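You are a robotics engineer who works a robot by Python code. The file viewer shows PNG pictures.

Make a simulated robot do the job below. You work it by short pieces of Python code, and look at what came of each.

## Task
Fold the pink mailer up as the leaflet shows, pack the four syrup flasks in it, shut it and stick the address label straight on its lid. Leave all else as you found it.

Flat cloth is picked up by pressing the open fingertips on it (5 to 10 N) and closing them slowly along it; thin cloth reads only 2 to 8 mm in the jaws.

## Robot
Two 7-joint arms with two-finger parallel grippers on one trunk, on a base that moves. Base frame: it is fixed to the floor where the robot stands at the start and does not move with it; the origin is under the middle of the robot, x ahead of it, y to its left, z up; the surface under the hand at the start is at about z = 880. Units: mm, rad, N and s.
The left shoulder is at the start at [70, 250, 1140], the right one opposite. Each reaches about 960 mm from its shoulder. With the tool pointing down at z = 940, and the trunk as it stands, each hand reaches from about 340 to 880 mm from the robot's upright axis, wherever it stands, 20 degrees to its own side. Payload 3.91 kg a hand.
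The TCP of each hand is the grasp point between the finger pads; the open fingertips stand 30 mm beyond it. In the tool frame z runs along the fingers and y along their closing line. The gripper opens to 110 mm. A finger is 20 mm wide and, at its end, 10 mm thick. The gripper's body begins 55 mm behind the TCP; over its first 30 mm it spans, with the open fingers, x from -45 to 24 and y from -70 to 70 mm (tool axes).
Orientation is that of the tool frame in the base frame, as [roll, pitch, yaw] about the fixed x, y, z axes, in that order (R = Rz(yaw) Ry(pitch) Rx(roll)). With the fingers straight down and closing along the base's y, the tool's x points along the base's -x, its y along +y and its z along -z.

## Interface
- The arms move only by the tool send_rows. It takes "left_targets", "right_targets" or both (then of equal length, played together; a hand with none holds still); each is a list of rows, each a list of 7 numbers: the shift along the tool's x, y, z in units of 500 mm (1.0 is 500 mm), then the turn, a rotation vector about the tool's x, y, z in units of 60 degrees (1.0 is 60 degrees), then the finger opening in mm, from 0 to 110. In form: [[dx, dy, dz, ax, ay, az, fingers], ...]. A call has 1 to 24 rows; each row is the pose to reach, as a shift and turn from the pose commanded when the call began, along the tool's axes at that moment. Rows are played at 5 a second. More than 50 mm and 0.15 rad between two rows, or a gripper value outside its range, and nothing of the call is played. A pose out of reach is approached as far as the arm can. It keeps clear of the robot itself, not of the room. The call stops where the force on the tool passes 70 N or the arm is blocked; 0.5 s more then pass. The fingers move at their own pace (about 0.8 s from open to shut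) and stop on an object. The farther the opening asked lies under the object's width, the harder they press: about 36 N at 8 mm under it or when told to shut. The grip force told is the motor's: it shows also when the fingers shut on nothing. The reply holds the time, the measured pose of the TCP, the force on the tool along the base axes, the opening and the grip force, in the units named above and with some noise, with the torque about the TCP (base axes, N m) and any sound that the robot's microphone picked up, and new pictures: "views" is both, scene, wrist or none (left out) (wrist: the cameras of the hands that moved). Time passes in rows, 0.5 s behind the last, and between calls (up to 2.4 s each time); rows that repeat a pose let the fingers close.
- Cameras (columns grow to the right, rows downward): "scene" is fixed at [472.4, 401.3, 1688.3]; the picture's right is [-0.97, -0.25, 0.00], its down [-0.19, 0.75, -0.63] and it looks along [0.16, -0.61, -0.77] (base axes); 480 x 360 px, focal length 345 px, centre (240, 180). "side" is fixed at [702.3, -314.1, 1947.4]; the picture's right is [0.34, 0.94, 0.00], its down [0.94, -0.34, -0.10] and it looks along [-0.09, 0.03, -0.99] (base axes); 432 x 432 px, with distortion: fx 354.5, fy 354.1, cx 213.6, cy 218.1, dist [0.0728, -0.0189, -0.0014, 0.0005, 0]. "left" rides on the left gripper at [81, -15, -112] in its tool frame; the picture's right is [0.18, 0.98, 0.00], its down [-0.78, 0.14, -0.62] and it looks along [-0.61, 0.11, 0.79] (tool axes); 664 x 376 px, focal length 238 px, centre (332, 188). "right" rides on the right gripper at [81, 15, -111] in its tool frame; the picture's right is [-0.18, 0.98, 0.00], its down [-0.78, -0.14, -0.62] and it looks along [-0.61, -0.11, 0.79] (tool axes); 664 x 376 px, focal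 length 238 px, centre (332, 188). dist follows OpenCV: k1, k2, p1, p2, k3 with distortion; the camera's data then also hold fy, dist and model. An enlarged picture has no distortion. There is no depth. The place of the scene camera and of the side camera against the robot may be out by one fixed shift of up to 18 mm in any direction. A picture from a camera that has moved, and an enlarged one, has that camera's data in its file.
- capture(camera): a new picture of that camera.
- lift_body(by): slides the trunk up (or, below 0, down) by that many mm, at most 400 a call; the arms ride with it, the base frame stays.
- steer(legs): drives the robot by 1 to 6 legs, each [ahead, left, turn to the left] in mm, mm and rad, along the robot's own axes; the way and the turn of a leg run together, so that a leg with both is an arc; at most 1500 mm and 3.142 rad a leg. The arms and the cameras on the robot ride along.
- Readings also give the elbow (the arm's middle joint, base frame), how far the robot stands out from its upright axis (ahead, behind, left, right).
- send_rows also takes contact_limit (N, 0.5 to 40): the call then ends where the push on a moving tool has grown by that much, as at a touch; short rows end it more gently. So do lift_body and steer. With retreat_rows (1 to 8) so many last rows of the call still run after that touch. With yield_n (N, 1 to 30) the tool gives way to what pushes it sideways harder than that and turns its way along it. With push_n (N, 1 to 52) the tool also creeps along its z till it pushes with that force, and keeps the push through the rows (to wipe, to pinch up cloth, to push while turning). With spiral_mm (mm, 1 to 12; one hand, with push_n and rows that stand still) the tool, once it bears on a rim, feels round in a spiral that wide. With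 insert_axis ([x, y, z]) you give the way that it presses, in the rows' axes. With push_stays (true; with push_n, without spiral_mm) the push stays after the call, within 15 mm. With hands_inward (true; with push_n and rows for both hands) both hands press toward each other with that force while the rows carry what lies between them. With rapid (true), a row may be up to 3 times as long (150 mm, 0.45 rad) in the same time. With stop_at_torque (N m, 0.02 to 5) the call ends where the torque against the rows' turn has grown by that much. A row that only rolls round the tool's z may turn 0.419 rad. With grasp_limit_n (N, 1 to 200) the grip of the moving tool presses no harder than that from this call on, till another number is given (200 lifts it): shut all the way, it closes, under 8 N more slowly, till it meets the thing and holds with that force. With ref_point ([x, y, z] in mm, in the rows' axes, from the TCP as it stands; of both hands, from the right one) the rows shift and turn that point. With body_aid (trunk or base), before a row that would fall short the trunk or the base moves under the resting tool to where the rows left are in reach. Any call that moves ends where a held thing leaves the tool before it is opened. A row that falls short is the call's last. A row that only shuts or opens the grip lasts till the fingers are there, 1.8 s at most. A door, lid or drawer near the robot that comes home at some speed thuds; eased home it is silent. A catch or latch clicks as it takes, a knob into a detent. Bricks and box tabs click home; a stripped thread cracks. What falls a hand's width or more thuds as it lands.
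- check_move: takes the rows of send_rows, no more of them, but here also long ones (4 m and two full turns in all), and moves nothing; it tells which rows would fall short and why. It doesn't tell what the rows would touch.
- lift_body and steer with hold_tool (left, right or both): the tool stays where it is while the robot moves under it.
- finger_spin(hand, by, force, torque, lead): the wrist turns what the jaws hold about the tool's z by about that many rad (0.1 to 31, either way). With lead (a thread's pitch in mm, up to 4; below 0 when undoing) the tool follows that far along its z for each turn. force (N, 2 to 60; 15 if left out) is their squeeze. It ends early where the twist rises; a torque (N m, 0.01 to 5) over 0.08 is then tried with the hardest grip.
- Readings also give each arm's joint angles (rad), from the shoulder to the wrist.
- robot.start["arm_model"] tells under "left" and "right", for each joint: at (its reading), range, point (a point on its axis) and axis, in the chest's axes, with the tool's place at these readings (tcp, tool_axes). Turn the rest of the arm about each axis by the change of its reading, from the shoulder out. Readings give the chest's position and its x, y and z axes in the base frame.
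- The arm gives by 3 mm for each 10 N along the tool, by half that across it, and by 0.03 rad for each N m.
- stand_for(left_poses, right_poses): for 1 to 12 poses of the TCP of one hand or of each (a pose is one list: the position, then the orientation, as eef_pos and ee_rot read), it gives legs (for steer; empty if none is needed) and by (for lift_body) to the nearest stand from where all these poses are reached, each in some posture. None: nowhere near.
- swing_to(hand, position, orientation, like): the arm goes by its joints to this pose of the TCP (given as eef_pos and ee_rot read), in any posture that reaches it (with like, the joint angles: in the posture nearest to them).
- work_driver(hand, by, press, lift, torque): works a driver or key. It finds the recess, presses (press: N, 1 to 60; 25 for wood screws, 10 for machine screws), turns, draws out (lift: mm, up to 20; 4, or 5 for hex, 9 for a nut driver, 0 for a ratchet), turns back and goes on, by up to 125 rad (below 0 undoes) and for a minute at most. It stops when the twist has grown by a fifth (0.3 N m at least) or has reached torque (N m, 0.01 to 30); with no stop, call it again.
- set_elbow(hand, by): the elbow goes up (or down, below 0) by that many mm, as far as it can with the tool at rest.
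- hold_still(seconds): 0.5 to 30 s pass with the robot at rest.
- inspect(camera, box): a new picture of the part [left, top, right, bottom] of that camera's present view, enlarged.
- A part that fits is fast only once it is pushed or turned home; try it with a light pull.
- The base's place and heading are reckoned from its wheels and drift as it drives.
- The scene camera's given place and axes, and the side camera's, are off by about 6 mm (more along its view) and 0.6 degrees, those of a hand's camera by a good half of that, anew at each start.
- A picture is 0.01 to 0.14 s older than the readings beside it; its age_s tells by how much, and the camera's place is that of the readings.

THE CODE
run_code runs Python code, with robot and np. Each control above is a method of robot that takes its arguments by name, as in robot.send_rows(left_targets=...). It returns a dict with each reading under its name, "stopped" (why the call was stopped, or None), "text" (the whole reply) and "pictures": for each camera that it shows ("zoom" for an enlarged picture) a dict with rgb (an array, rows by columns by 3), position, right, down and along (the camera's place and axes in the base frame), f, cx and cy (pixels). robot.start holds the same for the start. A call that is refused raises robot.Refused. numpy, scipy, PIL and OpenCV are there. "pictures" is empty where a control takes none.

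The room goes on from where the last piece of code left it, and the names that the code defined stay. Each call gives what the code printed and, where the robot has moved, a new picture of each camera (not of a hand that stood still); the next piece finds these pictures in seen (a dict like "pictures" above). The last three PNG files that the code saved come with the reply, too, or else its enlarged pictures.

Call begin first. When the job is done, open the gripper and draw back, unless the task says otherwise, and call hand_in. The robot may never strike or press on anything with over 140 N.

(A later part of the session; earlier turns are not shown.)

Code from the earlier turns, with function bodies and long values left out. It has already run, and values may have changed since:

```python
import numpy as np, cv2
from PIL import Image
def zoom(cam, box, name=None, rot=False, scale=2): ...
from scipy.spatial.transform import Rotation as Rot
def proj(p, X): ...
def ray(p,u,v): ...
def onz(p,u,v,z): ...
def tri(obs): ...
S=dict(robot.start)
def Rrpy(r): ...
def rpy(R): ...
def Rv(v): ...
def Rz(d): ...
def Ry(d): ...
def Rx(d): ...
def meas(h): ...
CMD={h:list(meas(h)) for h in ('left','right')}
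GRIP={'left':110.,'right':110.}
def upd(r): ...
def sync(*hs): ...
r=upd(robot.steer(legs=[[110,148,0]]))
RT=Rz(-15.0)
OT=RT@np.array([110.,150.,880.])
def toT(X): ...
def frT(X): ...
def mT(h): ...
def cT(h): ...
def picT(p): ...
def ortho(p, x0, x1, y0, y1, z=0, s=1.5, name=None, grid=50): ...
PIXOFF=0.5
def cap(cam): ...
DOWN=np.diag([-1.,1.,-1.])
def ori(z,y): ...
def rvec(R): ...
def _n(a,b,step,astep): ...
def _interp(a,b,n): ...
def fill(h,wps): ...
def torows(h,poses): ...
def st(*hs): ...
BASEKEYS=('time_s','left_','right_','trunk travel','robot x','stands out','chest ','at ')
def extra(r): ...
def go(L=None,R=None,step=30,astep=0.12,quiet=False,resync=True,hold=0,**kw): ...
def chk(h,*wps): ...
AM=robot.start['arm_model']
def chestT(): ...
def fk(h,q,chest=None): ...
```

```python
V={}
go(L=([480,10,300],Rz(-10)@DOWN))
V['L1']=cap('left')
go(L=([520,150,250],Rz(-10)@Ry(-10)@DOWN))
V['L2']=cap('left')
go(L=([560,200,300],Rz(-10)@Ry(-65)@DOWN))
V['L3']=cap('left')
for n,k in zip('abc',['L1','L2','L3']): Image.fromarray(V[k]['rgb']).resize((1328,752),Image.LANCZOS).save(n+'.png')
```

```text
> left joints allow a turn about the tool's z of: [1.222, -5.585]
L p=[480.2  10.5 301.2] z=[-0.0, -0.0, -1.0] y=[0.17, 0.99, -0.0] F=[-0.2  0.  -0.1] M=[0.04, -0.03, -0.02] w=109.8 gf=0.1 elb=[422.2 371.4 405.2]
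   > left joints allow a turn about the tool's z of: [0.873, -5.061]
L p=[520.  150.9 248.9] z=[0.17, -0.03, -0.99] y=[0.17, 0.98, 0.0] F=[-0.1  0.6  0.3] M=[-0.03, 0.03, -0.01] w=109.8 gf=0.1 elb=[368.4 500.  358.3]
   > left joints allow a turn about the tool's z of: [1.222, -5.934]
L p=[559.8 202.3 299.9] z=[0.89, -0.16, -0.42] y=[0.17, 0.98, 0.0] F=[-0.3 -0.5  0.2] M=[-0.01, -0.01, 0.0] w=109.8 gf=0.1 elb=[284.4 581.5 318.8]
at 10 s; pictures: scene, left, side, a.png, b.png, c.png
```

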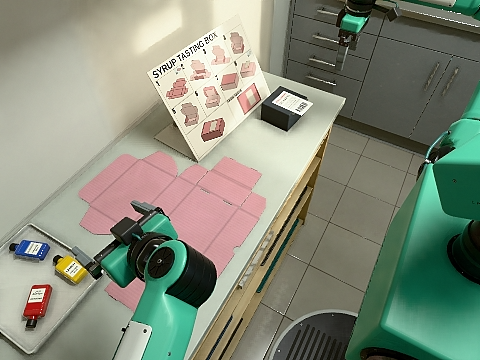

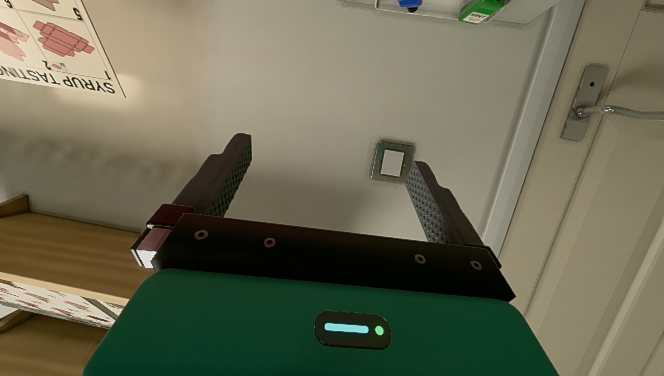

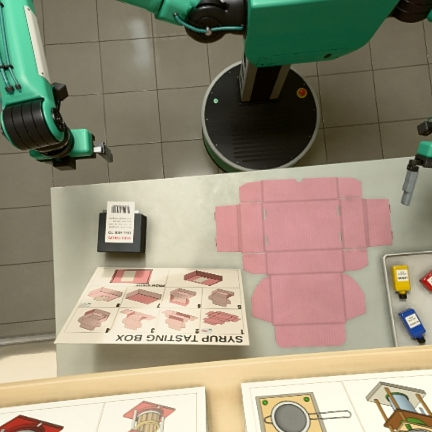

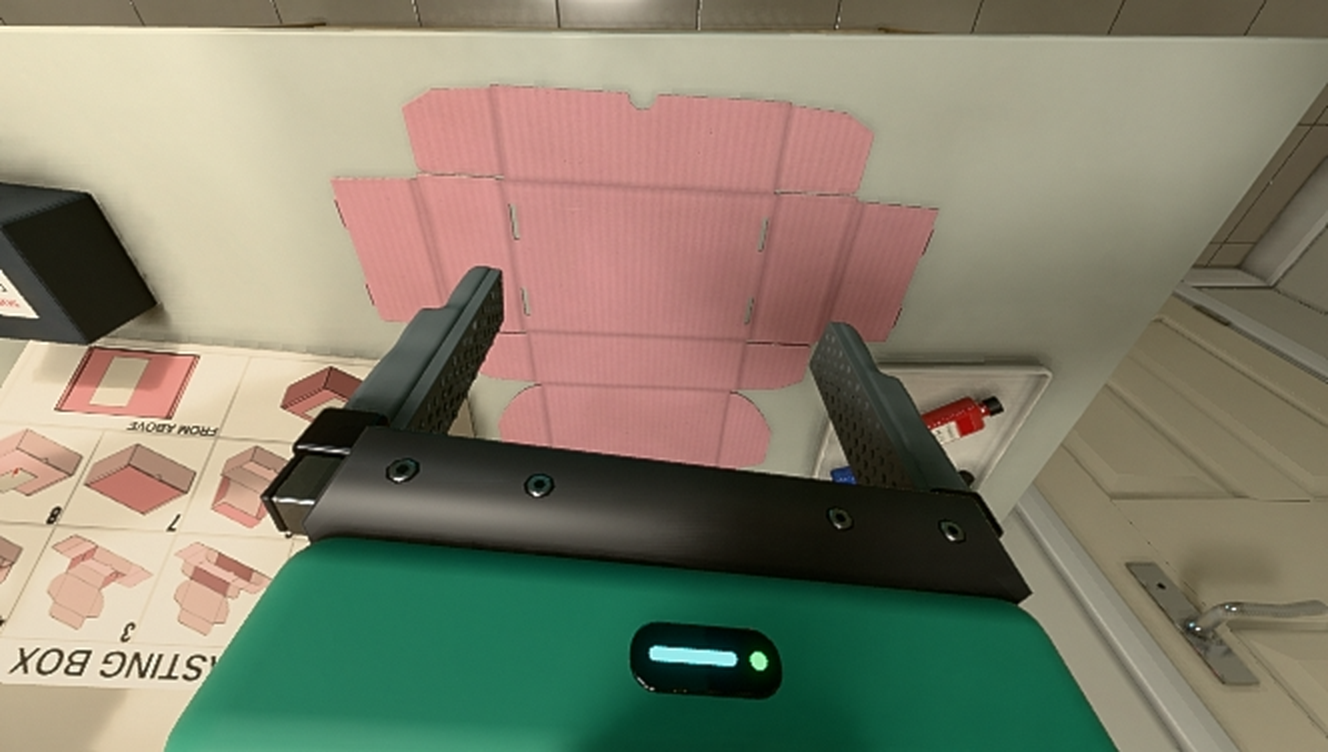

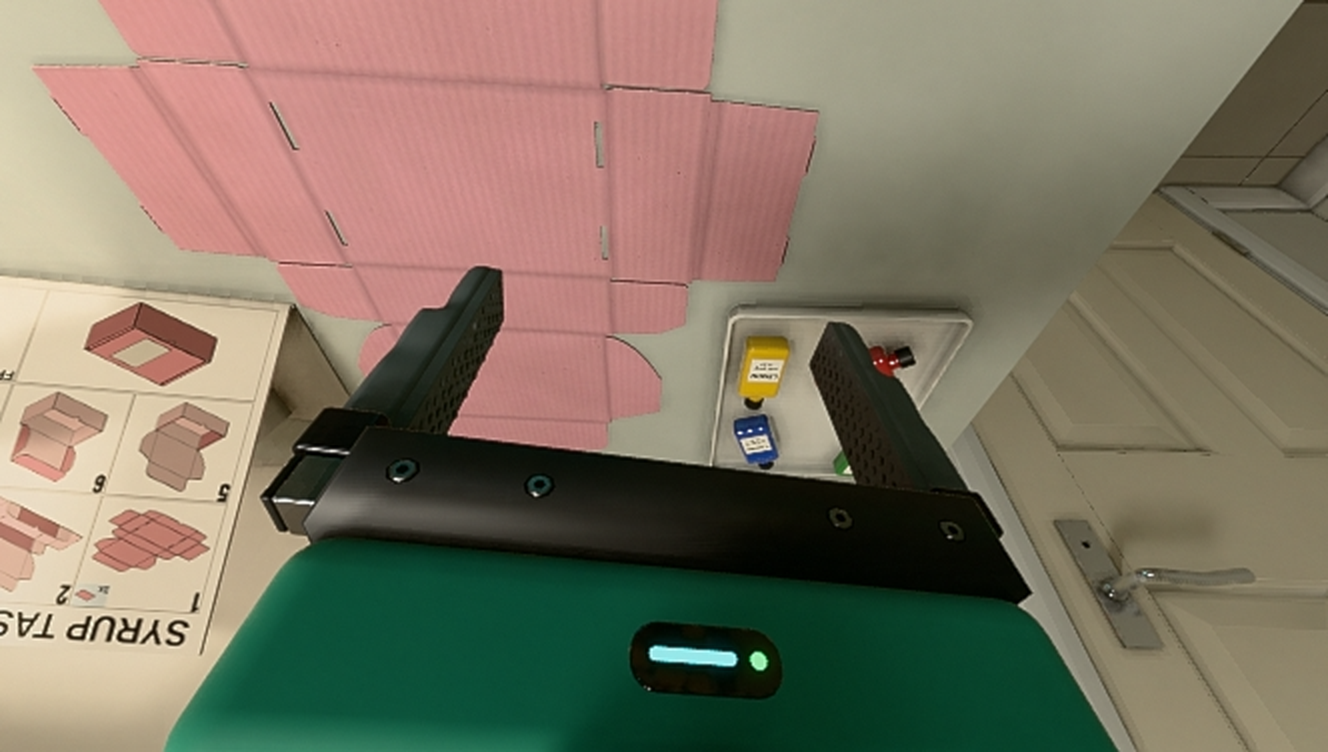

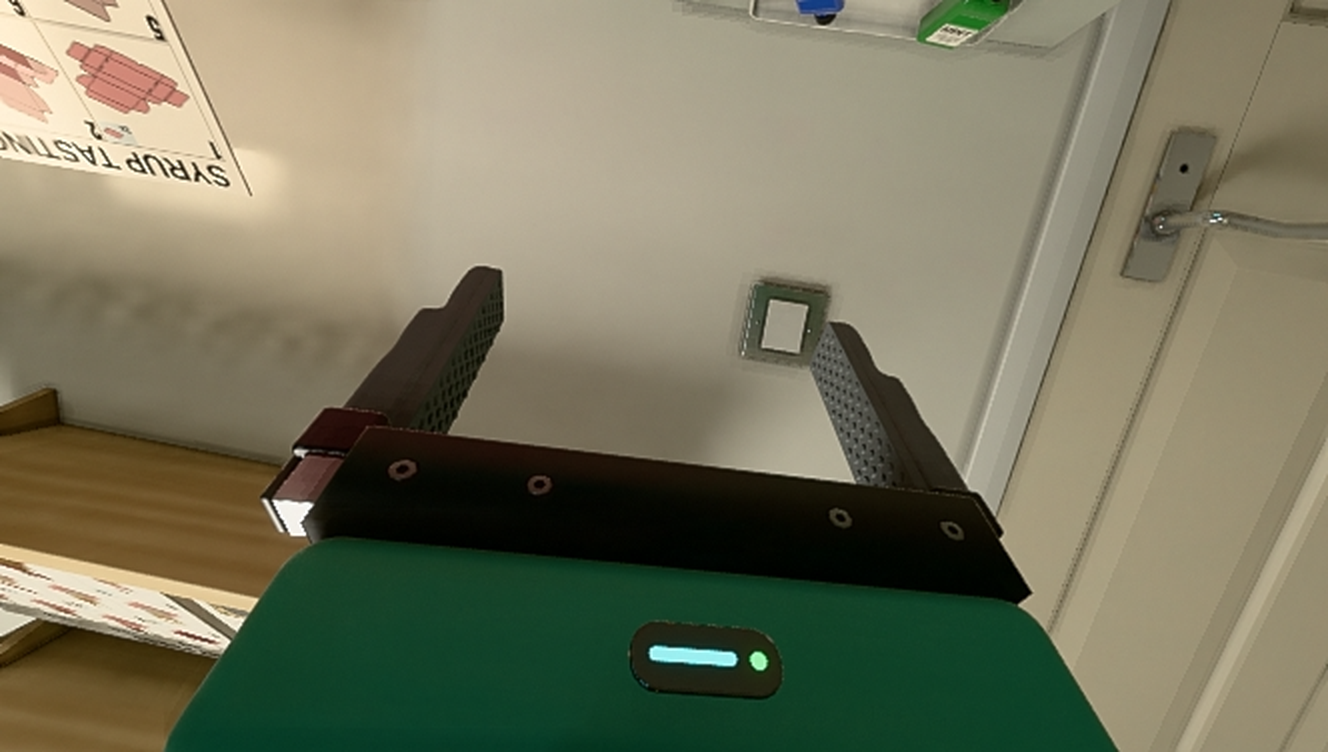

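```python
def onplane(p,u,v,p0,n):
    o,d=ray(p,u,v); n=np.asarray(n,float); return o+d*((np.asarray(p0,float)-o)@n)/(d@n)
for u,v in[(60,425),(290,465)]: print('shelf/wall',onplane(V['L3'],u/2,v/2,[1005,0,0],[1,0,0]))
zs=onplane(V['L3'],30,212,[1005,0,0],[1,0,0])[2]
for u,v in[(0,545),(250,598)]: print('shelf front',onz(V['L3'],u/2,v/2,zs))
ortho(V['L1'],380,980,-320,320,z=1.5,s=1.6,name='a.png')
ortho(V['L2'],380,980,-320,320,z=1.5,s=1.6,name='b.png')
V['side0']=cap('side');V['scene0']=cap('scene')
ortho(V['side0'],380,980,-320,320,z=1.5,s=1.6,name='c.png')
```

```text
shelf/wall [1005.  -688.8  632.1]
shelf/wall [1005.  -329.1  623.1]
shelf front [ 777.6 -417.9  630.5]
shelf front [ 779.2 -161.1  630.5]
at 10 s; pictures: a.png, b.png, c.png
```

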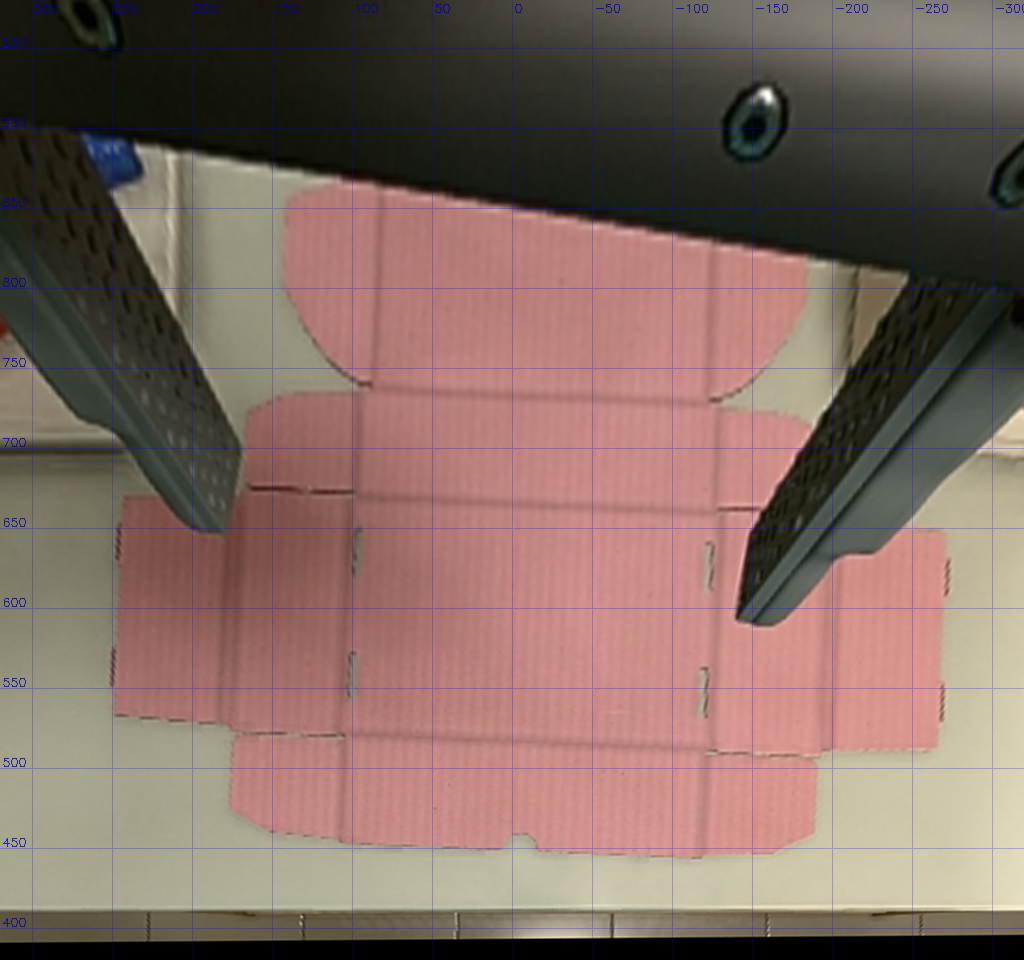

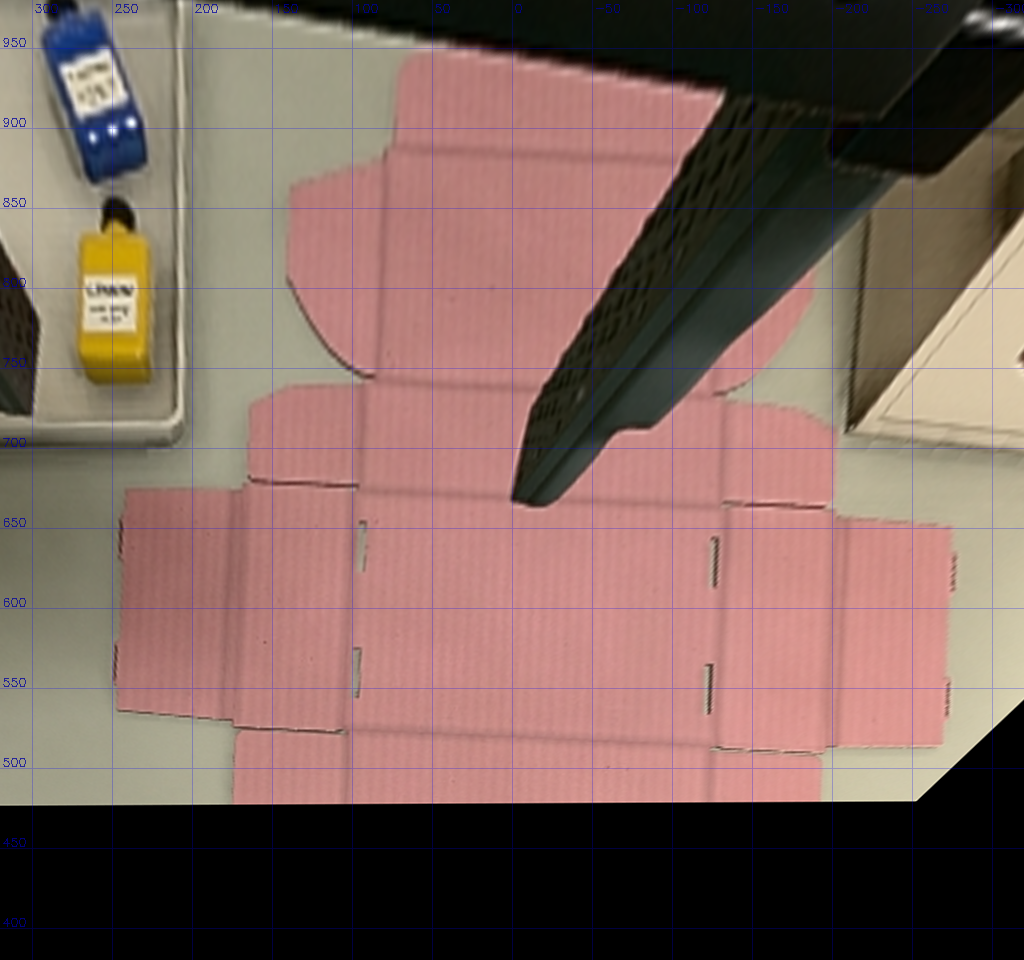

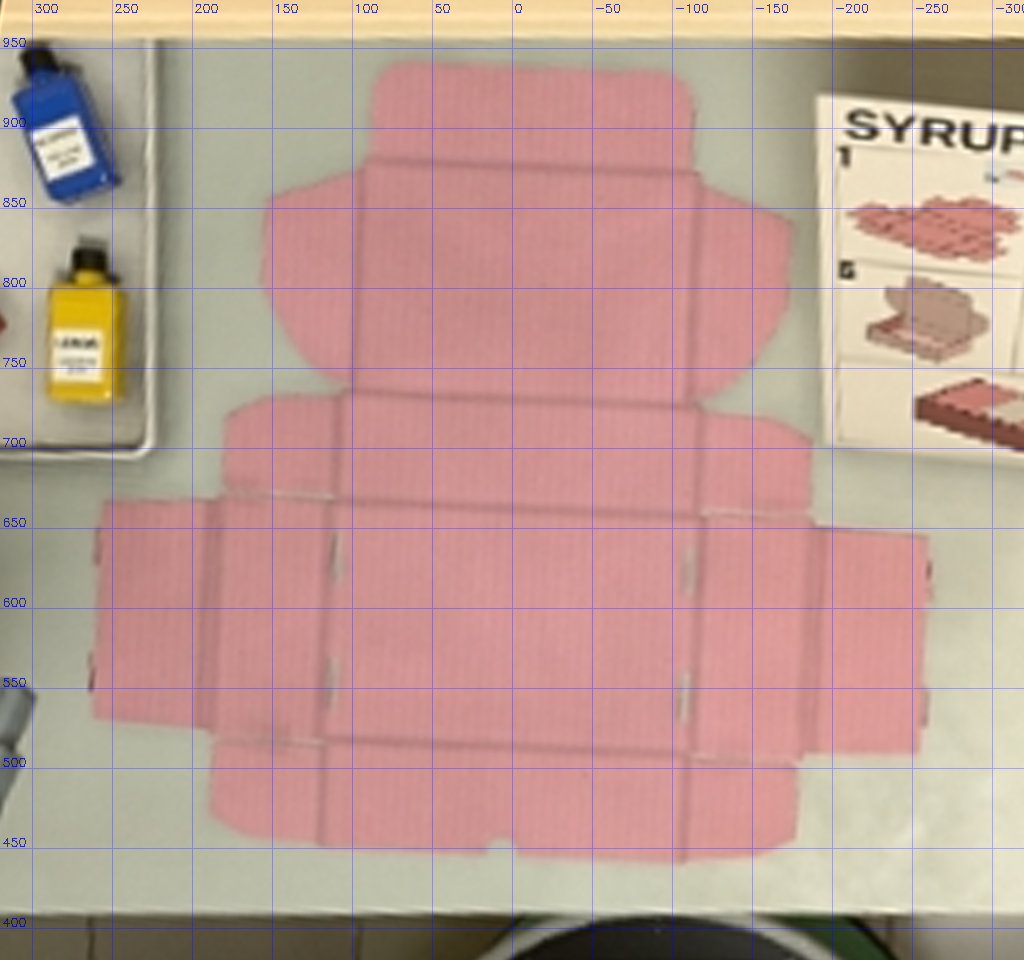

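```python
CAL=[('left',V['L1']),('left',V['L2'])]
for p,R in [([520,100,260],Rz(-10)@DOWN),([580,60,200],Rz(-60)@DOWN),([600,30,170],Rz(-90)@Ry(5)@DOWN),([540,-10,130],Rz(-10)@Ry(10)@DOWN),([560,-60,220],Rz(30)@Ry(10)@DOWN)]:
    go(L=(p,R),hold=2); CAL.append(('left',cap('left')))
go(L=([450,400,300],Rz(-10)@DOWN))
for p,R in [([450,-300,300],DOWN),([480,-30,300],Rz(10)@DOWN),([520,-130,250],Rz(10)@Ry(-10)@DOWN),([570,-70,220],Rz(55)@DOWN),([540,0,130],Rz(10)@Ry(10)@DOWN),([560,40,220],Rz(-30)@Ry(10)@DOWN)]:
    go(R=(p,R),hold=2); CAL.append(('right',cap('right')))
ims=[ortho(p,400,960,-300,300,z=1.5,s=.6,grid=0) for c,p in CAL]
ims+= [np.zeros_like(ims[0])]*(15-len(ims))
Image.fromarray(np.vstack([np.hstack(ims[i*5:i*5+5]) for i in range(3)])).save('a.png')
```

```text
> left_mean force: [-0.01, -0.1, -0.12]
   > right_mean force: [-0.13, 0.18, -0.17]
   > left joints allow a turn about the tool's z of: [1.047, -5.585]
L p=[521.9  98.5 261.2] z=[-0.0, -0.0, -1.0] y=[0.17, 0.98, -0.0] F=[ 0.5 -0.5  0. ] M=[0.02, 0.01, -0.03] w=109.8 gf=0.0 elb=[400.7 445.1 367.7]
   > left_mean force: [0.0, -0.14, 0.14]
   > right_mean force: [0.12, 0.2, -0.15]
   > left joints allow a turn about the tool's z of: [0.0, -6.283]
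L p=[577.5  58.  200.2] z=[0.0, 0.0, -1.0] y=[0.87, 0.5, 0.0] F=[-0.2 -0.3  0.2] M=[-0.05, -0.01, 0.04] w=109.8 gf=0.0 elb=[434.9 396.7 327.2]
   > left hand out of reach, approached as far as the arm can: row 1 (row 1: joint 7 at its end (1 is at the shoulder); short by 4.0 mm and 0.035 rad)
   > left joints allow a turn about the tool's z of: [0.0, -5.934]
   ! short left 41.7 0.464
L p=[581.7  55.6 197.3] z=[-0.0, 0.01, -1.0] y=[0.9, 0.44, 0.0] F=[-0.5 -0.1 -0.2] M=[-0.01, -0.01, -0.02] w=109.8 gf=0.0 elb=[449.8 379.1 257.9]
   > left_mean force: [-0.49, 0.08, 0.35]
   > right_mean force: [-0.16, -0.16, -0.25]
   > left joints allow a turn about the tool's z of: [1.047, -5.585]
L p=[538.4 -10.  127.4] z=[-0.17, 0.03, -0.98] y=[0.17, 0.99, -0.0] F=[-0.4  0.9 -0.2] M=[0.01, -0.02, 0.04] w=109.8 gf=0.1 elb=[462.4 338.  276.4]
   > left_mean force: [0.0, -0.04, 0.15]
   > right_mean force: [0.1, 0.16, 0.05]
   > left joints allow a turn about the tool's z of: [1.571, -4.887]
L p=[561.1 -59.1 221. ] z=[-0.15, -0.09, -0.99] y=[-0.5, 0.87, -0.0] F=[-1.3  0.1  0.1] M=[-0.01, 0.01, -0.06] w=109.8 gf=0.0 elb=[459.  299.  330.9]
   > left joints allow a turn about the tool's z of: [0.349, -5.585]
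L p=[449.8 399.5 300.2] z=[-0.0, 0.0, -1.0] y=[0.17, 0.98, 0.0] F=[ 0.8  0.9 -0.8] M=[0.02, 0.04, 0.0] w=109.8 gf=0.1 elb=[199.4 621.8 325.6]
   > left_mean force: [-0.12, 0.02, -0.03]
   > right_mean force: [0.04, 0.06, 0.09]
   > right joints allow a turn about the tool's z of: [2.443, -4.014]
R p=[ 450.2 -300.1  301. ] z=[-0.0, 0.0, -1.0] y=[-0.0, 1.0, 0.0] F=[-0.9 -0.1  0.1] M=[0.01, 0.0, 0.0] w=109.9 gf=0.0 elb=[ 158.8 -528.2  531.1]
   > right hand out of reach, approached as far as the arm can: row 8 (row 8: joint 2 at its end (1 is at the shoulder); short by 20.0 mm and 0.017 rad)
   > right joints allow a turn about the tool's z of: [1.745, -4.189]
   ! short right 71.5 0.051
R p=[ 471.1 -100.9  302.2] z=[0.0, -0.0, -1.0] y=[-0.12, 0.99, -0.0] F=[0.6 0.7 0.7] M=[0.02, -0.01, -0.01] w=109.9 gf=0.1 elb=[ 359.2 -455.7  441.7]
   > left_mean force: [0.02, -0.18, -0.2]
   > right_mean force: [0.06, -0.5, -0.12]
   > right joints allow a turn about the tool's z of: [1.92, -4.014]
R p=[ 519.9 -131.3  248.2] z=[0.17, 0.03, -0.98] y=[-0.18, 0.98, 0.0] F=[ 0.4 -0.2 -0.1] M=[0.0, 0.0, -0.02] w=109.9 gf=0.1 elb=[ 340.  -481.   445.1]
   > right hand out of reach, approached as far as the arm can: row 4 (row 4: joint 1, 2 at its end (1 is at the shoulder); short by 11.0 mm and 0.087 rad)
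   > right joints allow a turn about the tool's z of: [2.269, -3.665]
   ! short right 46.4 0.438
R p=[ 542.5 -103.5  236.6] z=[0.09, 0.03, -0.99] y=[-0.51, 0.86, -0.02] F=[-0.4  0.2  0. ] M=[-0.01, 0.01, 0.0] w=109.9 gf=0.1 elb=[ 386.9 -453.5  394.8]
   > right hand out of reach, approached as far as the arm can: row 1 (row 1: joint 1, 2 at its end (1 is at the shoulder); short by 31.0 mm and 0.087 rad)
   > right joints allow a turn about the tool's z of: [2.269, -3.665]
   ! short right 149.4 0.449
R p=[ 542.5 -104.6  236.7] z=[0.09, 0.03, -1.0] y=[-0.51, 0.86, -0.02] F=[-0.   0.1  0. ] M=[-0.01, -0.01, -0.01] w=109.9 gf=0.0 elb=[ 384.2 -455.3  398.9]
   > right hand out of reach, approached as far as the arm can: row 1 (row 1: joint 1, 2 at its end (1 is at the shoulder); short by 14.0 mm and 0.105 rad)
   > right joints allow a turn about the tool's z of: [2.269, -3.665]
   ! short right 146.2 1.079
R p=[ 542.9 -104.4  235.7] z=[0.09, 0.04, -1.0] y=[-0.5, 0.87, -0.01] F=[ 0.1 -0.4 -0.5] M=[0.02, 0.01, 0.0] w=109.9 gf=0.0 elb=[ 383.8 -455.8  397.6]
at 35 s; pictures: scene, right, left, side, a.png
```

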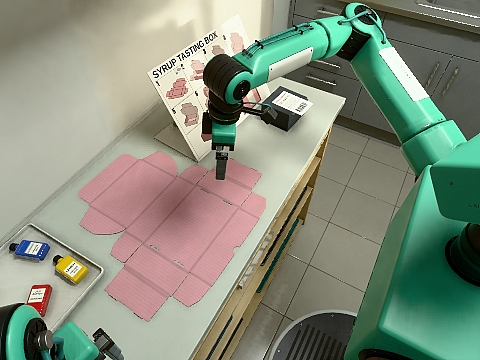

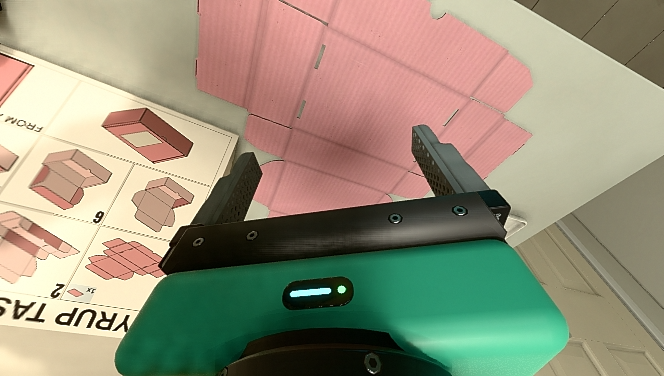

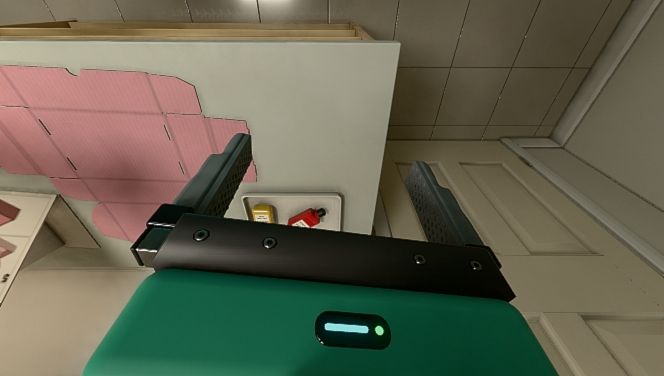

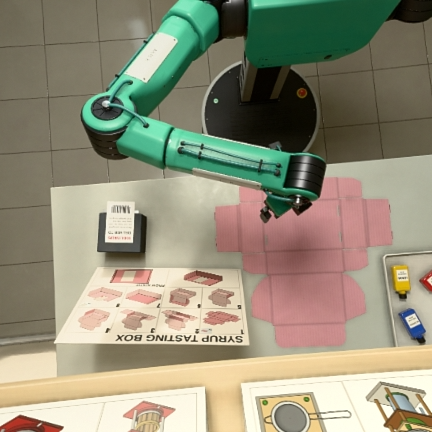

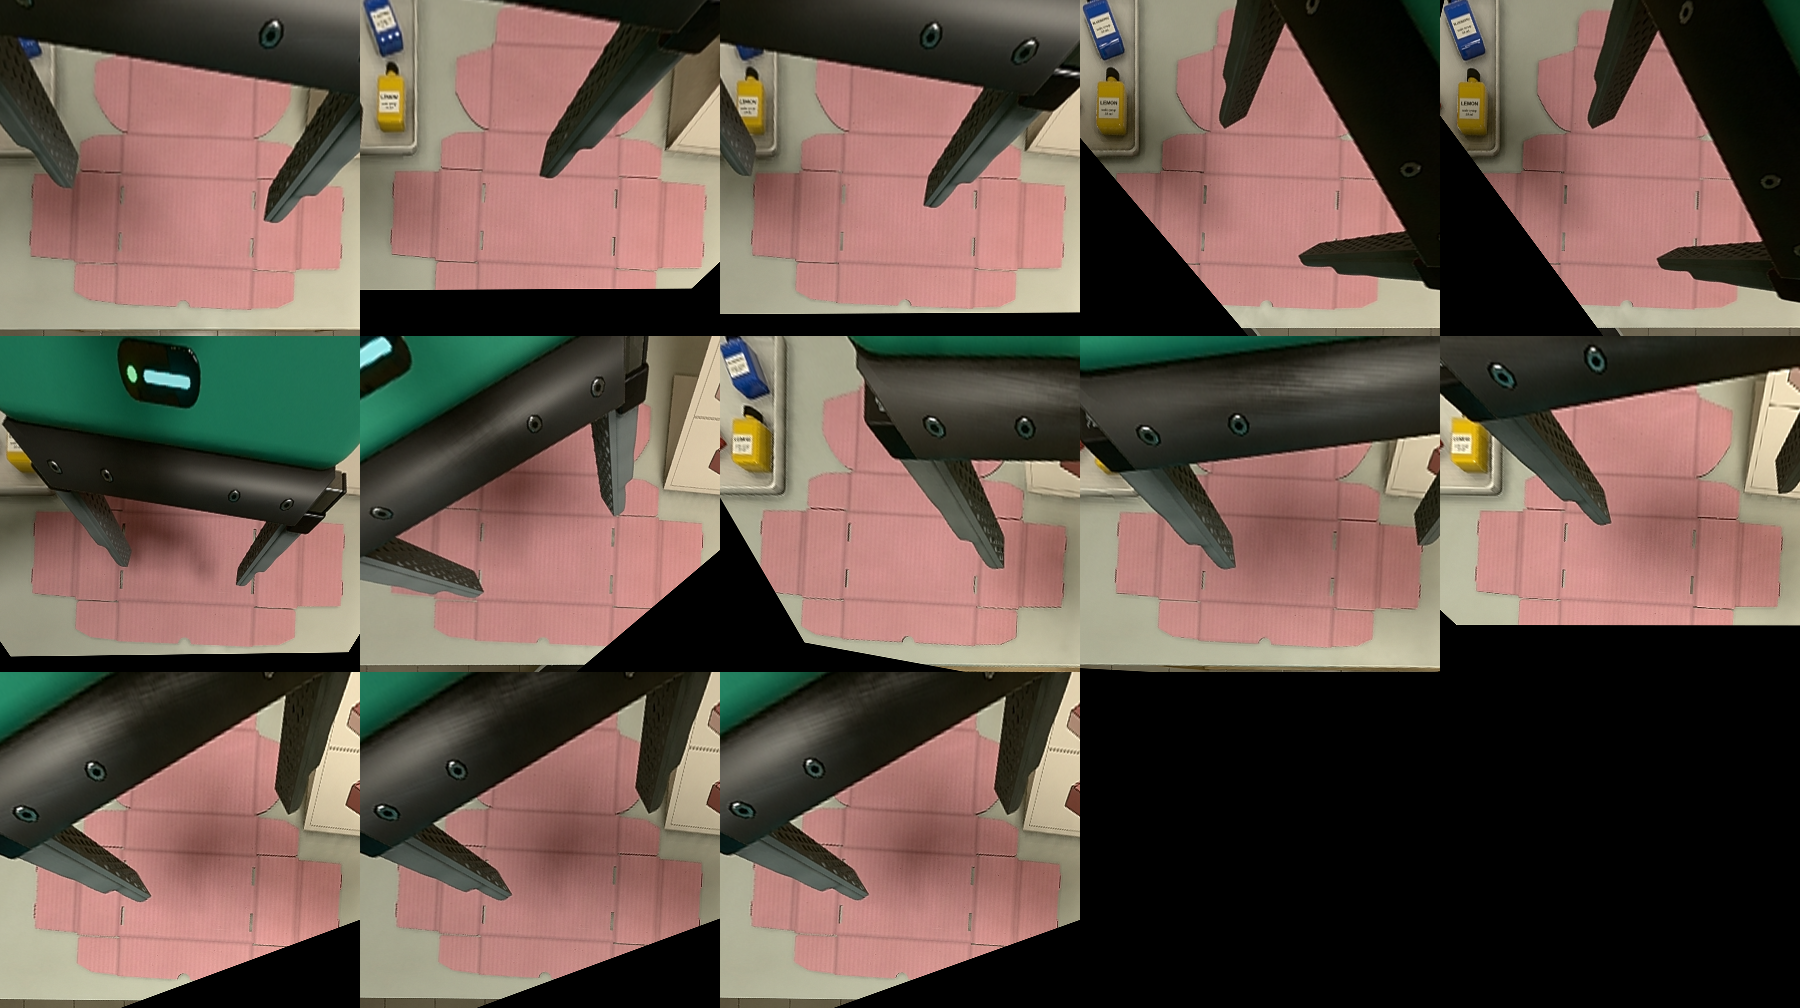

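```python
def extra(r):
    for l in r['text'].split('\n'):
        if not l.startswith(BASEKEYS) and 'allow a turn' not in l: print('   >',l)
go(R=[([480,-200,300],Rz(10)@DOWN),([430,-400,330],Rz(10)@DOWN)])
ql=np.array(S['left_joint angles']); print(ql.tolist(), S['right_joint angles'])
p,R,pts,ax=fk('right',ql); print(p,np.round(R,2).tolist(),pts)
print(S['chest position'])
```

```text
R p=[ 428.9 -402.1  331.2] z=[0.0, 0.0, -1.0] y=[-0.18, 0.98, 0.0] F=[-0.4 -0.2  0.4] M=[0.01, -0.01, 0.01] w=109.9 gf=0.0 elb=[ 157.7 -618.3  392.8]
[2.061, 1.243, -1.485, 1.941, -1.199, 2.016, -2.524] [-0.508, 1.936, 1.063, 1.936, 2.082, -1.908, 0.548]
[ 443.3 -399.5  303.3] [[-0.99, -0.17, 0.0], [-0.17, 0.99, -0.0], [-0.0, -0.0, -1.0]] [[  67.9 -173.1  256. ]
 [  67.9 -248.7  256.2]
 [ 101.8 -362.3  274.5]
 [ 197.  -621.   327.9]
 [ 283.2 -560.3  385.3]
 [ 443.  -398.7  493.3]
 [ 443.1 -399.   438.3]]
[146.4, 115.1, 1135.3]
at 38 s; pictures: scene, right, side
```

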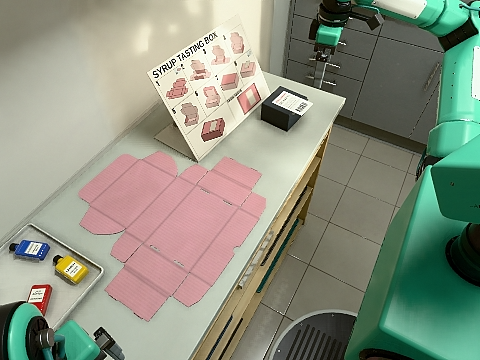

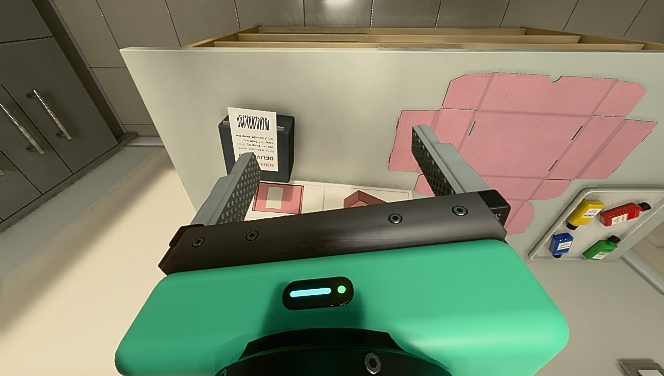

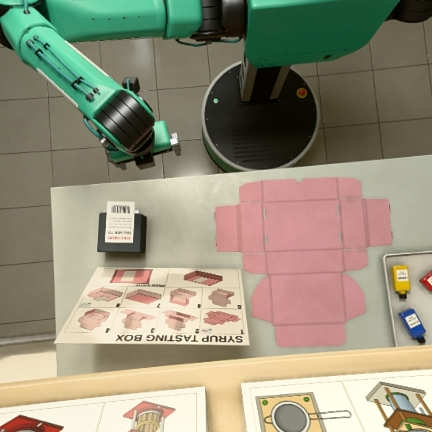

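```python
def swing(h,p,R,like=None):
    kw={} if like is None else {'like':[float(v) for v in like]}
    r=upd(robot.swing_to(hand=h,position=[float(v) for v in frT(p)],orientation=[float(v) for v in rpy(RT@R)],**kw))
    extra(r); sync(); st(h); print(S[h+'_joint angles'])
try:
    swing('right',[430,-400,330],Rz(20)@DOWN,like=ql)
except robot.Refused as e: print('refused',e)
```

```text
refused it found no way there; nothing moved
at 38 s; pictures: scene, side
```

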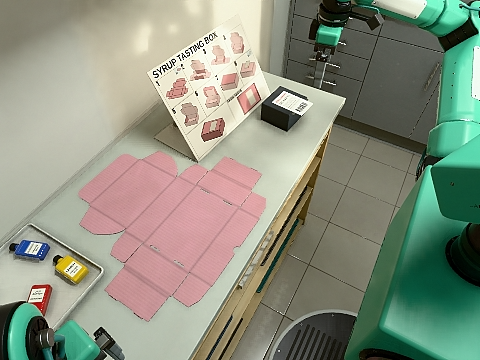

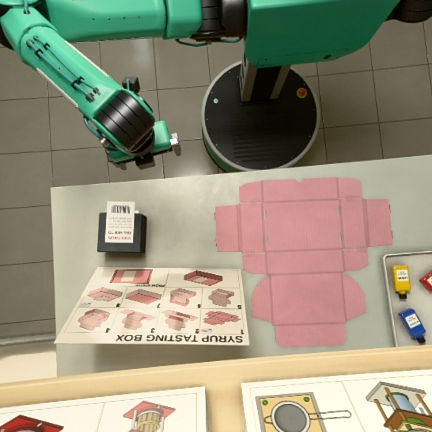

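```python
q0=np.array(S['right_joint angles']); q1=q0.copy(); q1[:4]=[1.7,1.25,-1.14,1.94]
for t in np.linspace(0,1,6):
    p,R,pts,ax=fk('right',q0+(q1-q0)*t); print(round(t,1),p,np.round(R[:,2],2).tolist(),pts[3])
p,R,_,_=fk('right',q1)
try:
    swing('right',p,R,like=q1)
except robot.Refused as e: print('refused',e)
```

```text
0.0 [ 424.4 -399.7  333.7] [0.0, -0.0, -1.0] [ 153.5 -615.8  391.3]
0.2 [ 393.5 -461.2  323.3] [0.03, 0.09, -1.0] [  90.5 -635.5  357.4]
0.4 [ 382.4 -483.8  292.9] [0.04, 0.23, -0.97] [  71.2 -646.6  301.2]
0.6 [ 397.4 -464.7  266.5] [0.02, 0.34, -0.94] [  98.  -648.   254.8]
0.8 [ 424.3 -416.3  262.6] [-0.02, 0.36, -0.93] [ 153.8 -639.7  245.1]
1.0 [ 444.1 -362.   280.9] [-0.06, 0.27, -0.96] [ 208.6 -622.6  283.6]
R p=[ 444.4 -363.   281.2] z=[-0.06, 0.27, -0.96] y=[-0.3, 0.91, 0.27] F=[ 0.2 -0.3  0.2] M=[0.01, 0.01, 0.0] w=109.9 gf=0.1 elb=[ 207.5 -629.3  284.4]
[1.695, 1.258, -1.134, 1.958, 2.089, -1.902, 0.56]
at 44 s; pictures: scene, right, side
```

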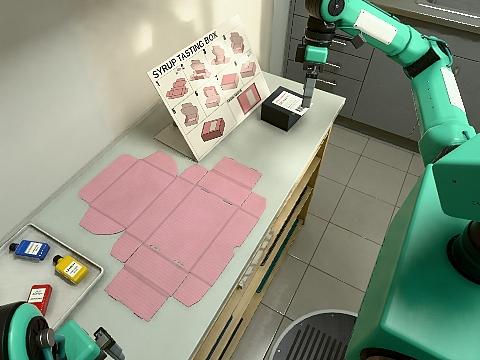

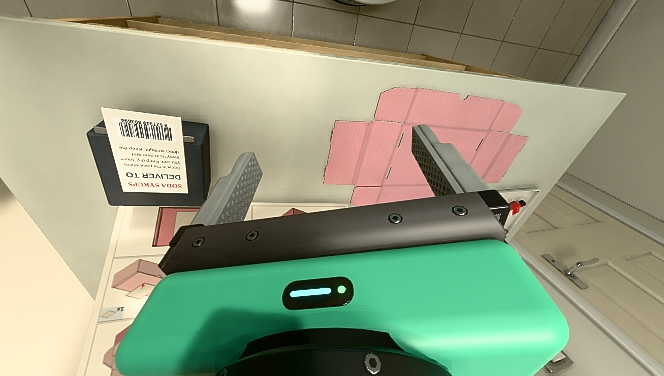

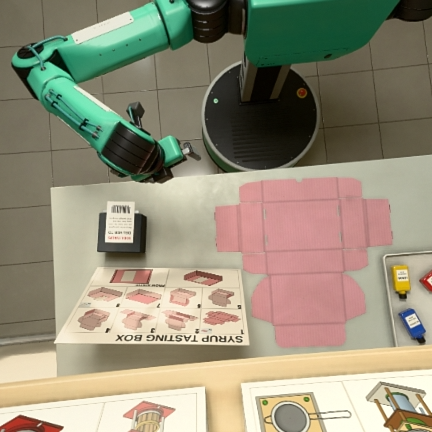

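```python
CAL=CAL[:12]
for p,R in [([570,-70,220],Rz(55)@DOWN),([600,-40,170],Rz(90)@Ry(5)@DOWN),([540,0,130],Rz(10)@Ry(10)@DOWN),([560,40,220],Rz(-30)@Ry(10)@DOWN)]:
    go(R=(p,R),hold=2); CAL.append(('right',cap('right')))
print(S['right_joint angles'])
go(R=([480,-250,250],Rz(10)@DOWN))
CAL.append(('side',V['side0'])); CAL.append(('scene',V['scene0']))
# features from the first view's map
ref=V['L1']
def refpt(u,v): return np.array([980-v/1.6,320-u/1.6,1.5])
FE=[refpt(*a) for a in [(357,551),(351,676),(709,566),(704,693),(521,840),(114,715),(124,495),(937,750),(946,531),(232,735),(818,755),(372,385),(710,402),(345,735),(708,750),(358,492),(716,510),(236,815),(812,835)]]
def feat(im):
    im=im.astype(np.float32); s=im.sum(2)+1
    return (im[...,0]-im[...,1])/s
s_=3.0
obs=[]
for i,(c,p) in enumerate(CAL):
    for j,X in enumerate(FE):
        uv=proj(p,X); H,W=p['rgb'].shape[:2]
        if not(12<uv[0]<W-12 and 12<uv[1]<H-12): continue
        m=10 if c in('left','right') else 28
        a=feat(ortho(ref,X[0]-18,X[0]+18,X[1]-18,X[1]+18,1.5,s_,grid=0))
        raw=ortho(p,X[0]-18-m,X[0]+18+m,X[1]-18-m,X[1]+18+m,1.5,s_,grid=0); b=feat(raw)
        a=cv2.GaussianBlur(a,(0,0),3); b=cv2.GaussianBlur(b,(0,0),3)
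        cc=cv2.matchTemplate(b,a,cv2.TM_CCOEFF_NORMED); _,mx,_,loc=cv2.minMaxLoc(cc)
        if mx<0.75: continue
        Y=X+np.array([m-loc[1]/s_,m-loc[0]/s_,0])
        obs.append((i,j,proj(p,Y),mx))
print(len(obs),np.bincount([o[0] for o in obs]),np.bincount([o[1] for o in obs]))
from scipy.optimize import least_squares
CN=['left','right','side','scene']
def corr(p,v):
    A=np.stack([p['right'],p['down'],p['along']],1); q=dict(p)
    q['position']=p['position']+A@v[:3]; B=A@Rv(v[3:6]/1000)
    q['right'],q['down'],q['along']=B.T
    return q
def res(x):
    cc=x[:24].reshape(4,6); z=x[24]; P=x[25:].reshape(-1,2)
    Q=[corr(p,cc[CN.index(c)]) for c,p in CAL]
    r=[(proj(Q[i],[P[j,0],P[j,1],z])-uv)/0.5 for i,j,uv,_ in obs]
    pr=cc/np.array([[3,3,3,6,6,6]]*2+[[12,12,12,10,10,10]]*2)
    return np.concatenate(r+[pr.ravel(),[(z-1.5)/3],(P-np.array(FE)[:,:2]).ravel()/50])
x0=np.concatenate([np.zeros(24),[1.5],np.array(FE)[:,:2].ravel()])
sol=least_squares(res,x0,loss='soft_l1')
print(sol.x[:24].reshape(4,6),sol.x[24]); rr=res(sol.x)[:2*len(obs)].reshape(-1,2)*.5
for i in range(len(CAL)):
    e=np.array([r for r,o in zip(rr,obs) if o[0]==i]); print(i,CAL[i][0],len(e),np.median(e,0),np.median(abs(e)).round(2))
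```

```text
R p=[566.8 -67.6 219.3] z=[0.0, -0.01, -1.0] y=[-0.82, 0.57, -0.0] F=[ 0.4 -0.4  0.4] M=[0.01, 0.01, -0.04] w=109.9 gf=0.0 elb=[ 433.  -406.2  334.3]
R p=[601.2 -39.5 171.5] z=[0.0, -0.08, -1.0] y=[-1.0, -0.01, -0.0] F=[ 0.  -0.8 -0.3] M=[-0.03, 0.0, 0.0] w=109.9 gf=0.0 elb=[ 449.8 -361.7  311. ]
R p=[539.7  -0.3 128.3] z=[-0.17, -0.03, -0.99] y=[-0.17, 0.99, -0.01] F=[ 0.6  0.6 -0.2] M=[-0.02, -0.01, -0.05] w=109.9 gf=0.0 elb=[ 455.5 -349.1  301.5]
R p=[562.5  38.9 222. ] z=[-0.16, 0.09, -0.98] y=[0.5, 0.87, -0.0] F=[-0.1 -0.7  0.1] M=[0.03, -0.02, -0.02] w=109.9 gf=0.0 elb=[ 451.7 -316.5  351.6]
[1.819, 0.222, -1.504, 1.443, 1.972, -1.679, 1.789]
R p=[ 480.6 -251.2  247.4] z=[0.0, 0.01, -1.0] y=[-0.18, 0.98, 0.01] F=[-0.1 -0.2  0.3] M=[-0.01, 0.02, 0.03] w=109.9 gf=0.0 elb=[ 312.9 -563.8  325.3]
210 [19 15 15  7  7 12  9 11 17 12 13 13  7  5 12  9 17 10] [11 13 15 13 16 11 11 11 13 12 11 10 11 11 12  2  6 10 11]
[[  0.2   1.2  -4.8   4.7  -4.5   6.6]
 [ -2.    7.2 -11.5   4.3   1.7  -1.9]
 [-10.5  -2.3  -5.5  -1.   -4.    6.5]
 [  6.2   0.   -1.7  -3.1   4.1  -4.6]] 4.53874124098855
0 left 19 [-0.8  0.4] 0.63
1 left 15 [ 0.1 -0.1] 0.16
2 left 15 [ 0.4 -0.3] 0.39
3 left 7 [-0.4 -0.2] 0.28
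4 left 7 [-0.4 -0.5] 0.49
5 left 12 [0.4 0.6] 0.53
6 left 9 [-0.3 -0.8] 0.69
7 right 11 [ 0.2 -1.2] 0.93
8 right 17 [0.1 0.4] 0.34
9 right 12 [-0.1  0.1] 0.13
10 right 13 [-1.   0.4] 0.81
11 right 13 [ 1.1 -0.4] 0.65
12 right 7 [ 0.3 -0.2] 0.41
13 right 5 [ 0.4 -2. ] 0.75
14 right 12 [-0.2  0.2] 0.25
15 right 9 [-0.2 -0.4] 0.44
16 side 17 [-0.  0.] 0.14
17 scene 10 [0. 0.] 0.07
at 56 s; pictures: scene, right, side
```

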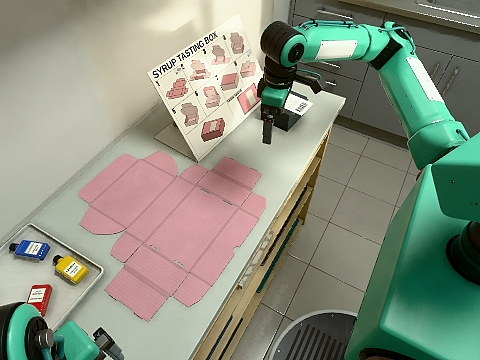

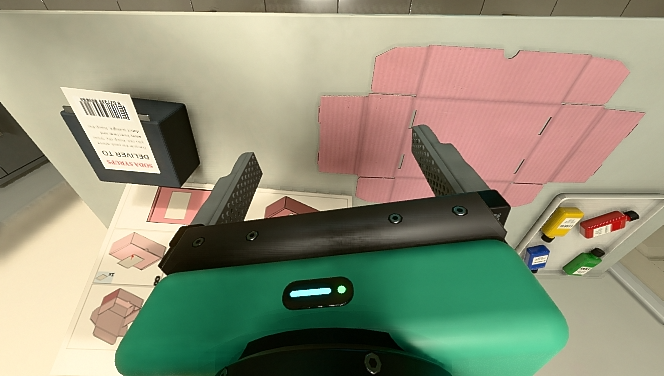

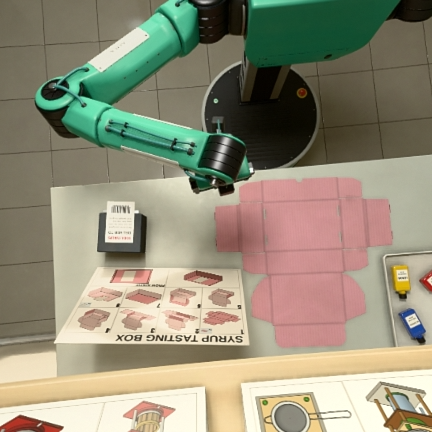

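```python
def touch(h,d,lim=2.0,step=2.5,**kw):
    p,R=cT(h); a={'L' if h=='left' else 'R':(p+np.asarray(d,float),R)}
    return go(**a,step=step,contact_limit=lim,**kw)
def still(t=1.0,show=True):
    r=upd(robot.hold_still(seconds=t))
    F={h:np.array(r.get(h+'_mean force',r[h+'_ft_force']))@RT for h in('left','right')}
    if show:
        extra(r)
        for h in F: print('  ',h,'p',mT(h)[0],'Fmean',np.round(F[h],2).tolist())
    return F
go(L=([480,340,120],Rz(10)@DOWN,0),R=([480,-330,120],Rz(10)@DOWN,0))
go(L=([480,340,45],),R=([480,-330,45],),hold=3)
still()
touch('left',[0,0,-25]); still()
touch('right',[0,0,-25]); still()
```

```text
L p=[483.3 340.9 122.6] z=[0.0, 0.0, -1.0] y=[-0.16, 0.99, 0.0] F=[0.1 0.2 0.7] M=[0.01, -0.01, 0.0] w=0.0 gf=25.4 elb=[232.6 611.6 291.8]
R p=[ 478.5 -328.8  121.3] z=[0.0, -0.01, -1.0] y=[-0.17, 0.98, -0.01] F=[ 0.2 -0.1 -0.2] M=[0.02, 0.01, 0.04] w=0.0 gf=24.8 elb=[ 241.  -611.1  270.2]
L p=[478.  336.7  44.6] z=[0.0, 0.0, -1.0] y=[-0.16, 0.99, 0.0] F=[-0.3 -0.2  0. ] M=[-0.0, 0.05, 0.0] w=0.0 gf=25.0 elb=[232.3 610.8 268.6]
R p=[ 480.3 -329.6   44.1] z=[0.0, -0.01, -1.0] y=[-0.17, 0.98, -0.01] F=[0.7 0.7 0.4] M=[-0.03, 0.02, -0.01] w=0.0 gf=24.7 elb=[ 238.  -612.4  252.3]
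   left p [478.1 336.7  44.9] Fmean [-0.31, -0.07, -0.21]
   right p [ 480.3 -329.6   44.5] Fmean [0.05, -0.1, 0.23]
   > stopped in row 8 (left hand): the force on the tool changed by as much as was asked; the commanded pose now lies on the row's line, as far along as the tool got
   STOPPED: stopped in row 8 (left hand): the force on the tool changed by as much as was asked; the commanded pose now lies on the row's line, as far along as the tool got
L p=[480.7 340.7  31.1] z=[0.0, 0.0, -1.0] y=[-0.16, 0.99, 0.0] F=[ 1.   0.1 -0.3] M=[0.02, 0.05, -0.03] w=0.0 gf=25.1 elb=[231.4 614.6 262.7]
   left p [480.7 340.6  31.2] Fmean [0.24, -0.02, -0.09]
   right p [ 480.4 -329.6   44.5] Fmean [0.01, -0.13, -0.26]
   > stopped in row 8 (right hand): the force on the tool changed by as much as was asked; the commanded pose now lies on the row's line, as far along as the tool got
   STOPPED: stopped in row 8 (right hand): the force on the tool changed by as much as was asked; the commanded pose now lies on the row's line, as far along as the tool got
R p=[ 480.9 -329.5   29.8] z=[0.0, -0.01, -1.0] y=[-0.17, 0.99, -0.01] F=[0.2 0.1 0.1] M=[0.01, -0.02, 0.0] w=0.0 gf=25.4 elb=[ 242.5 -613.5  247.3]
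   left p [480.7 340.6  31.2] Fmean [-0.14, -0.09, 0.07]
   right p [ 481.  -329.5   29.9] Fmean [0.19, -0.0, -0.2]
at 67 s; pictures: scene, right, left, side
```

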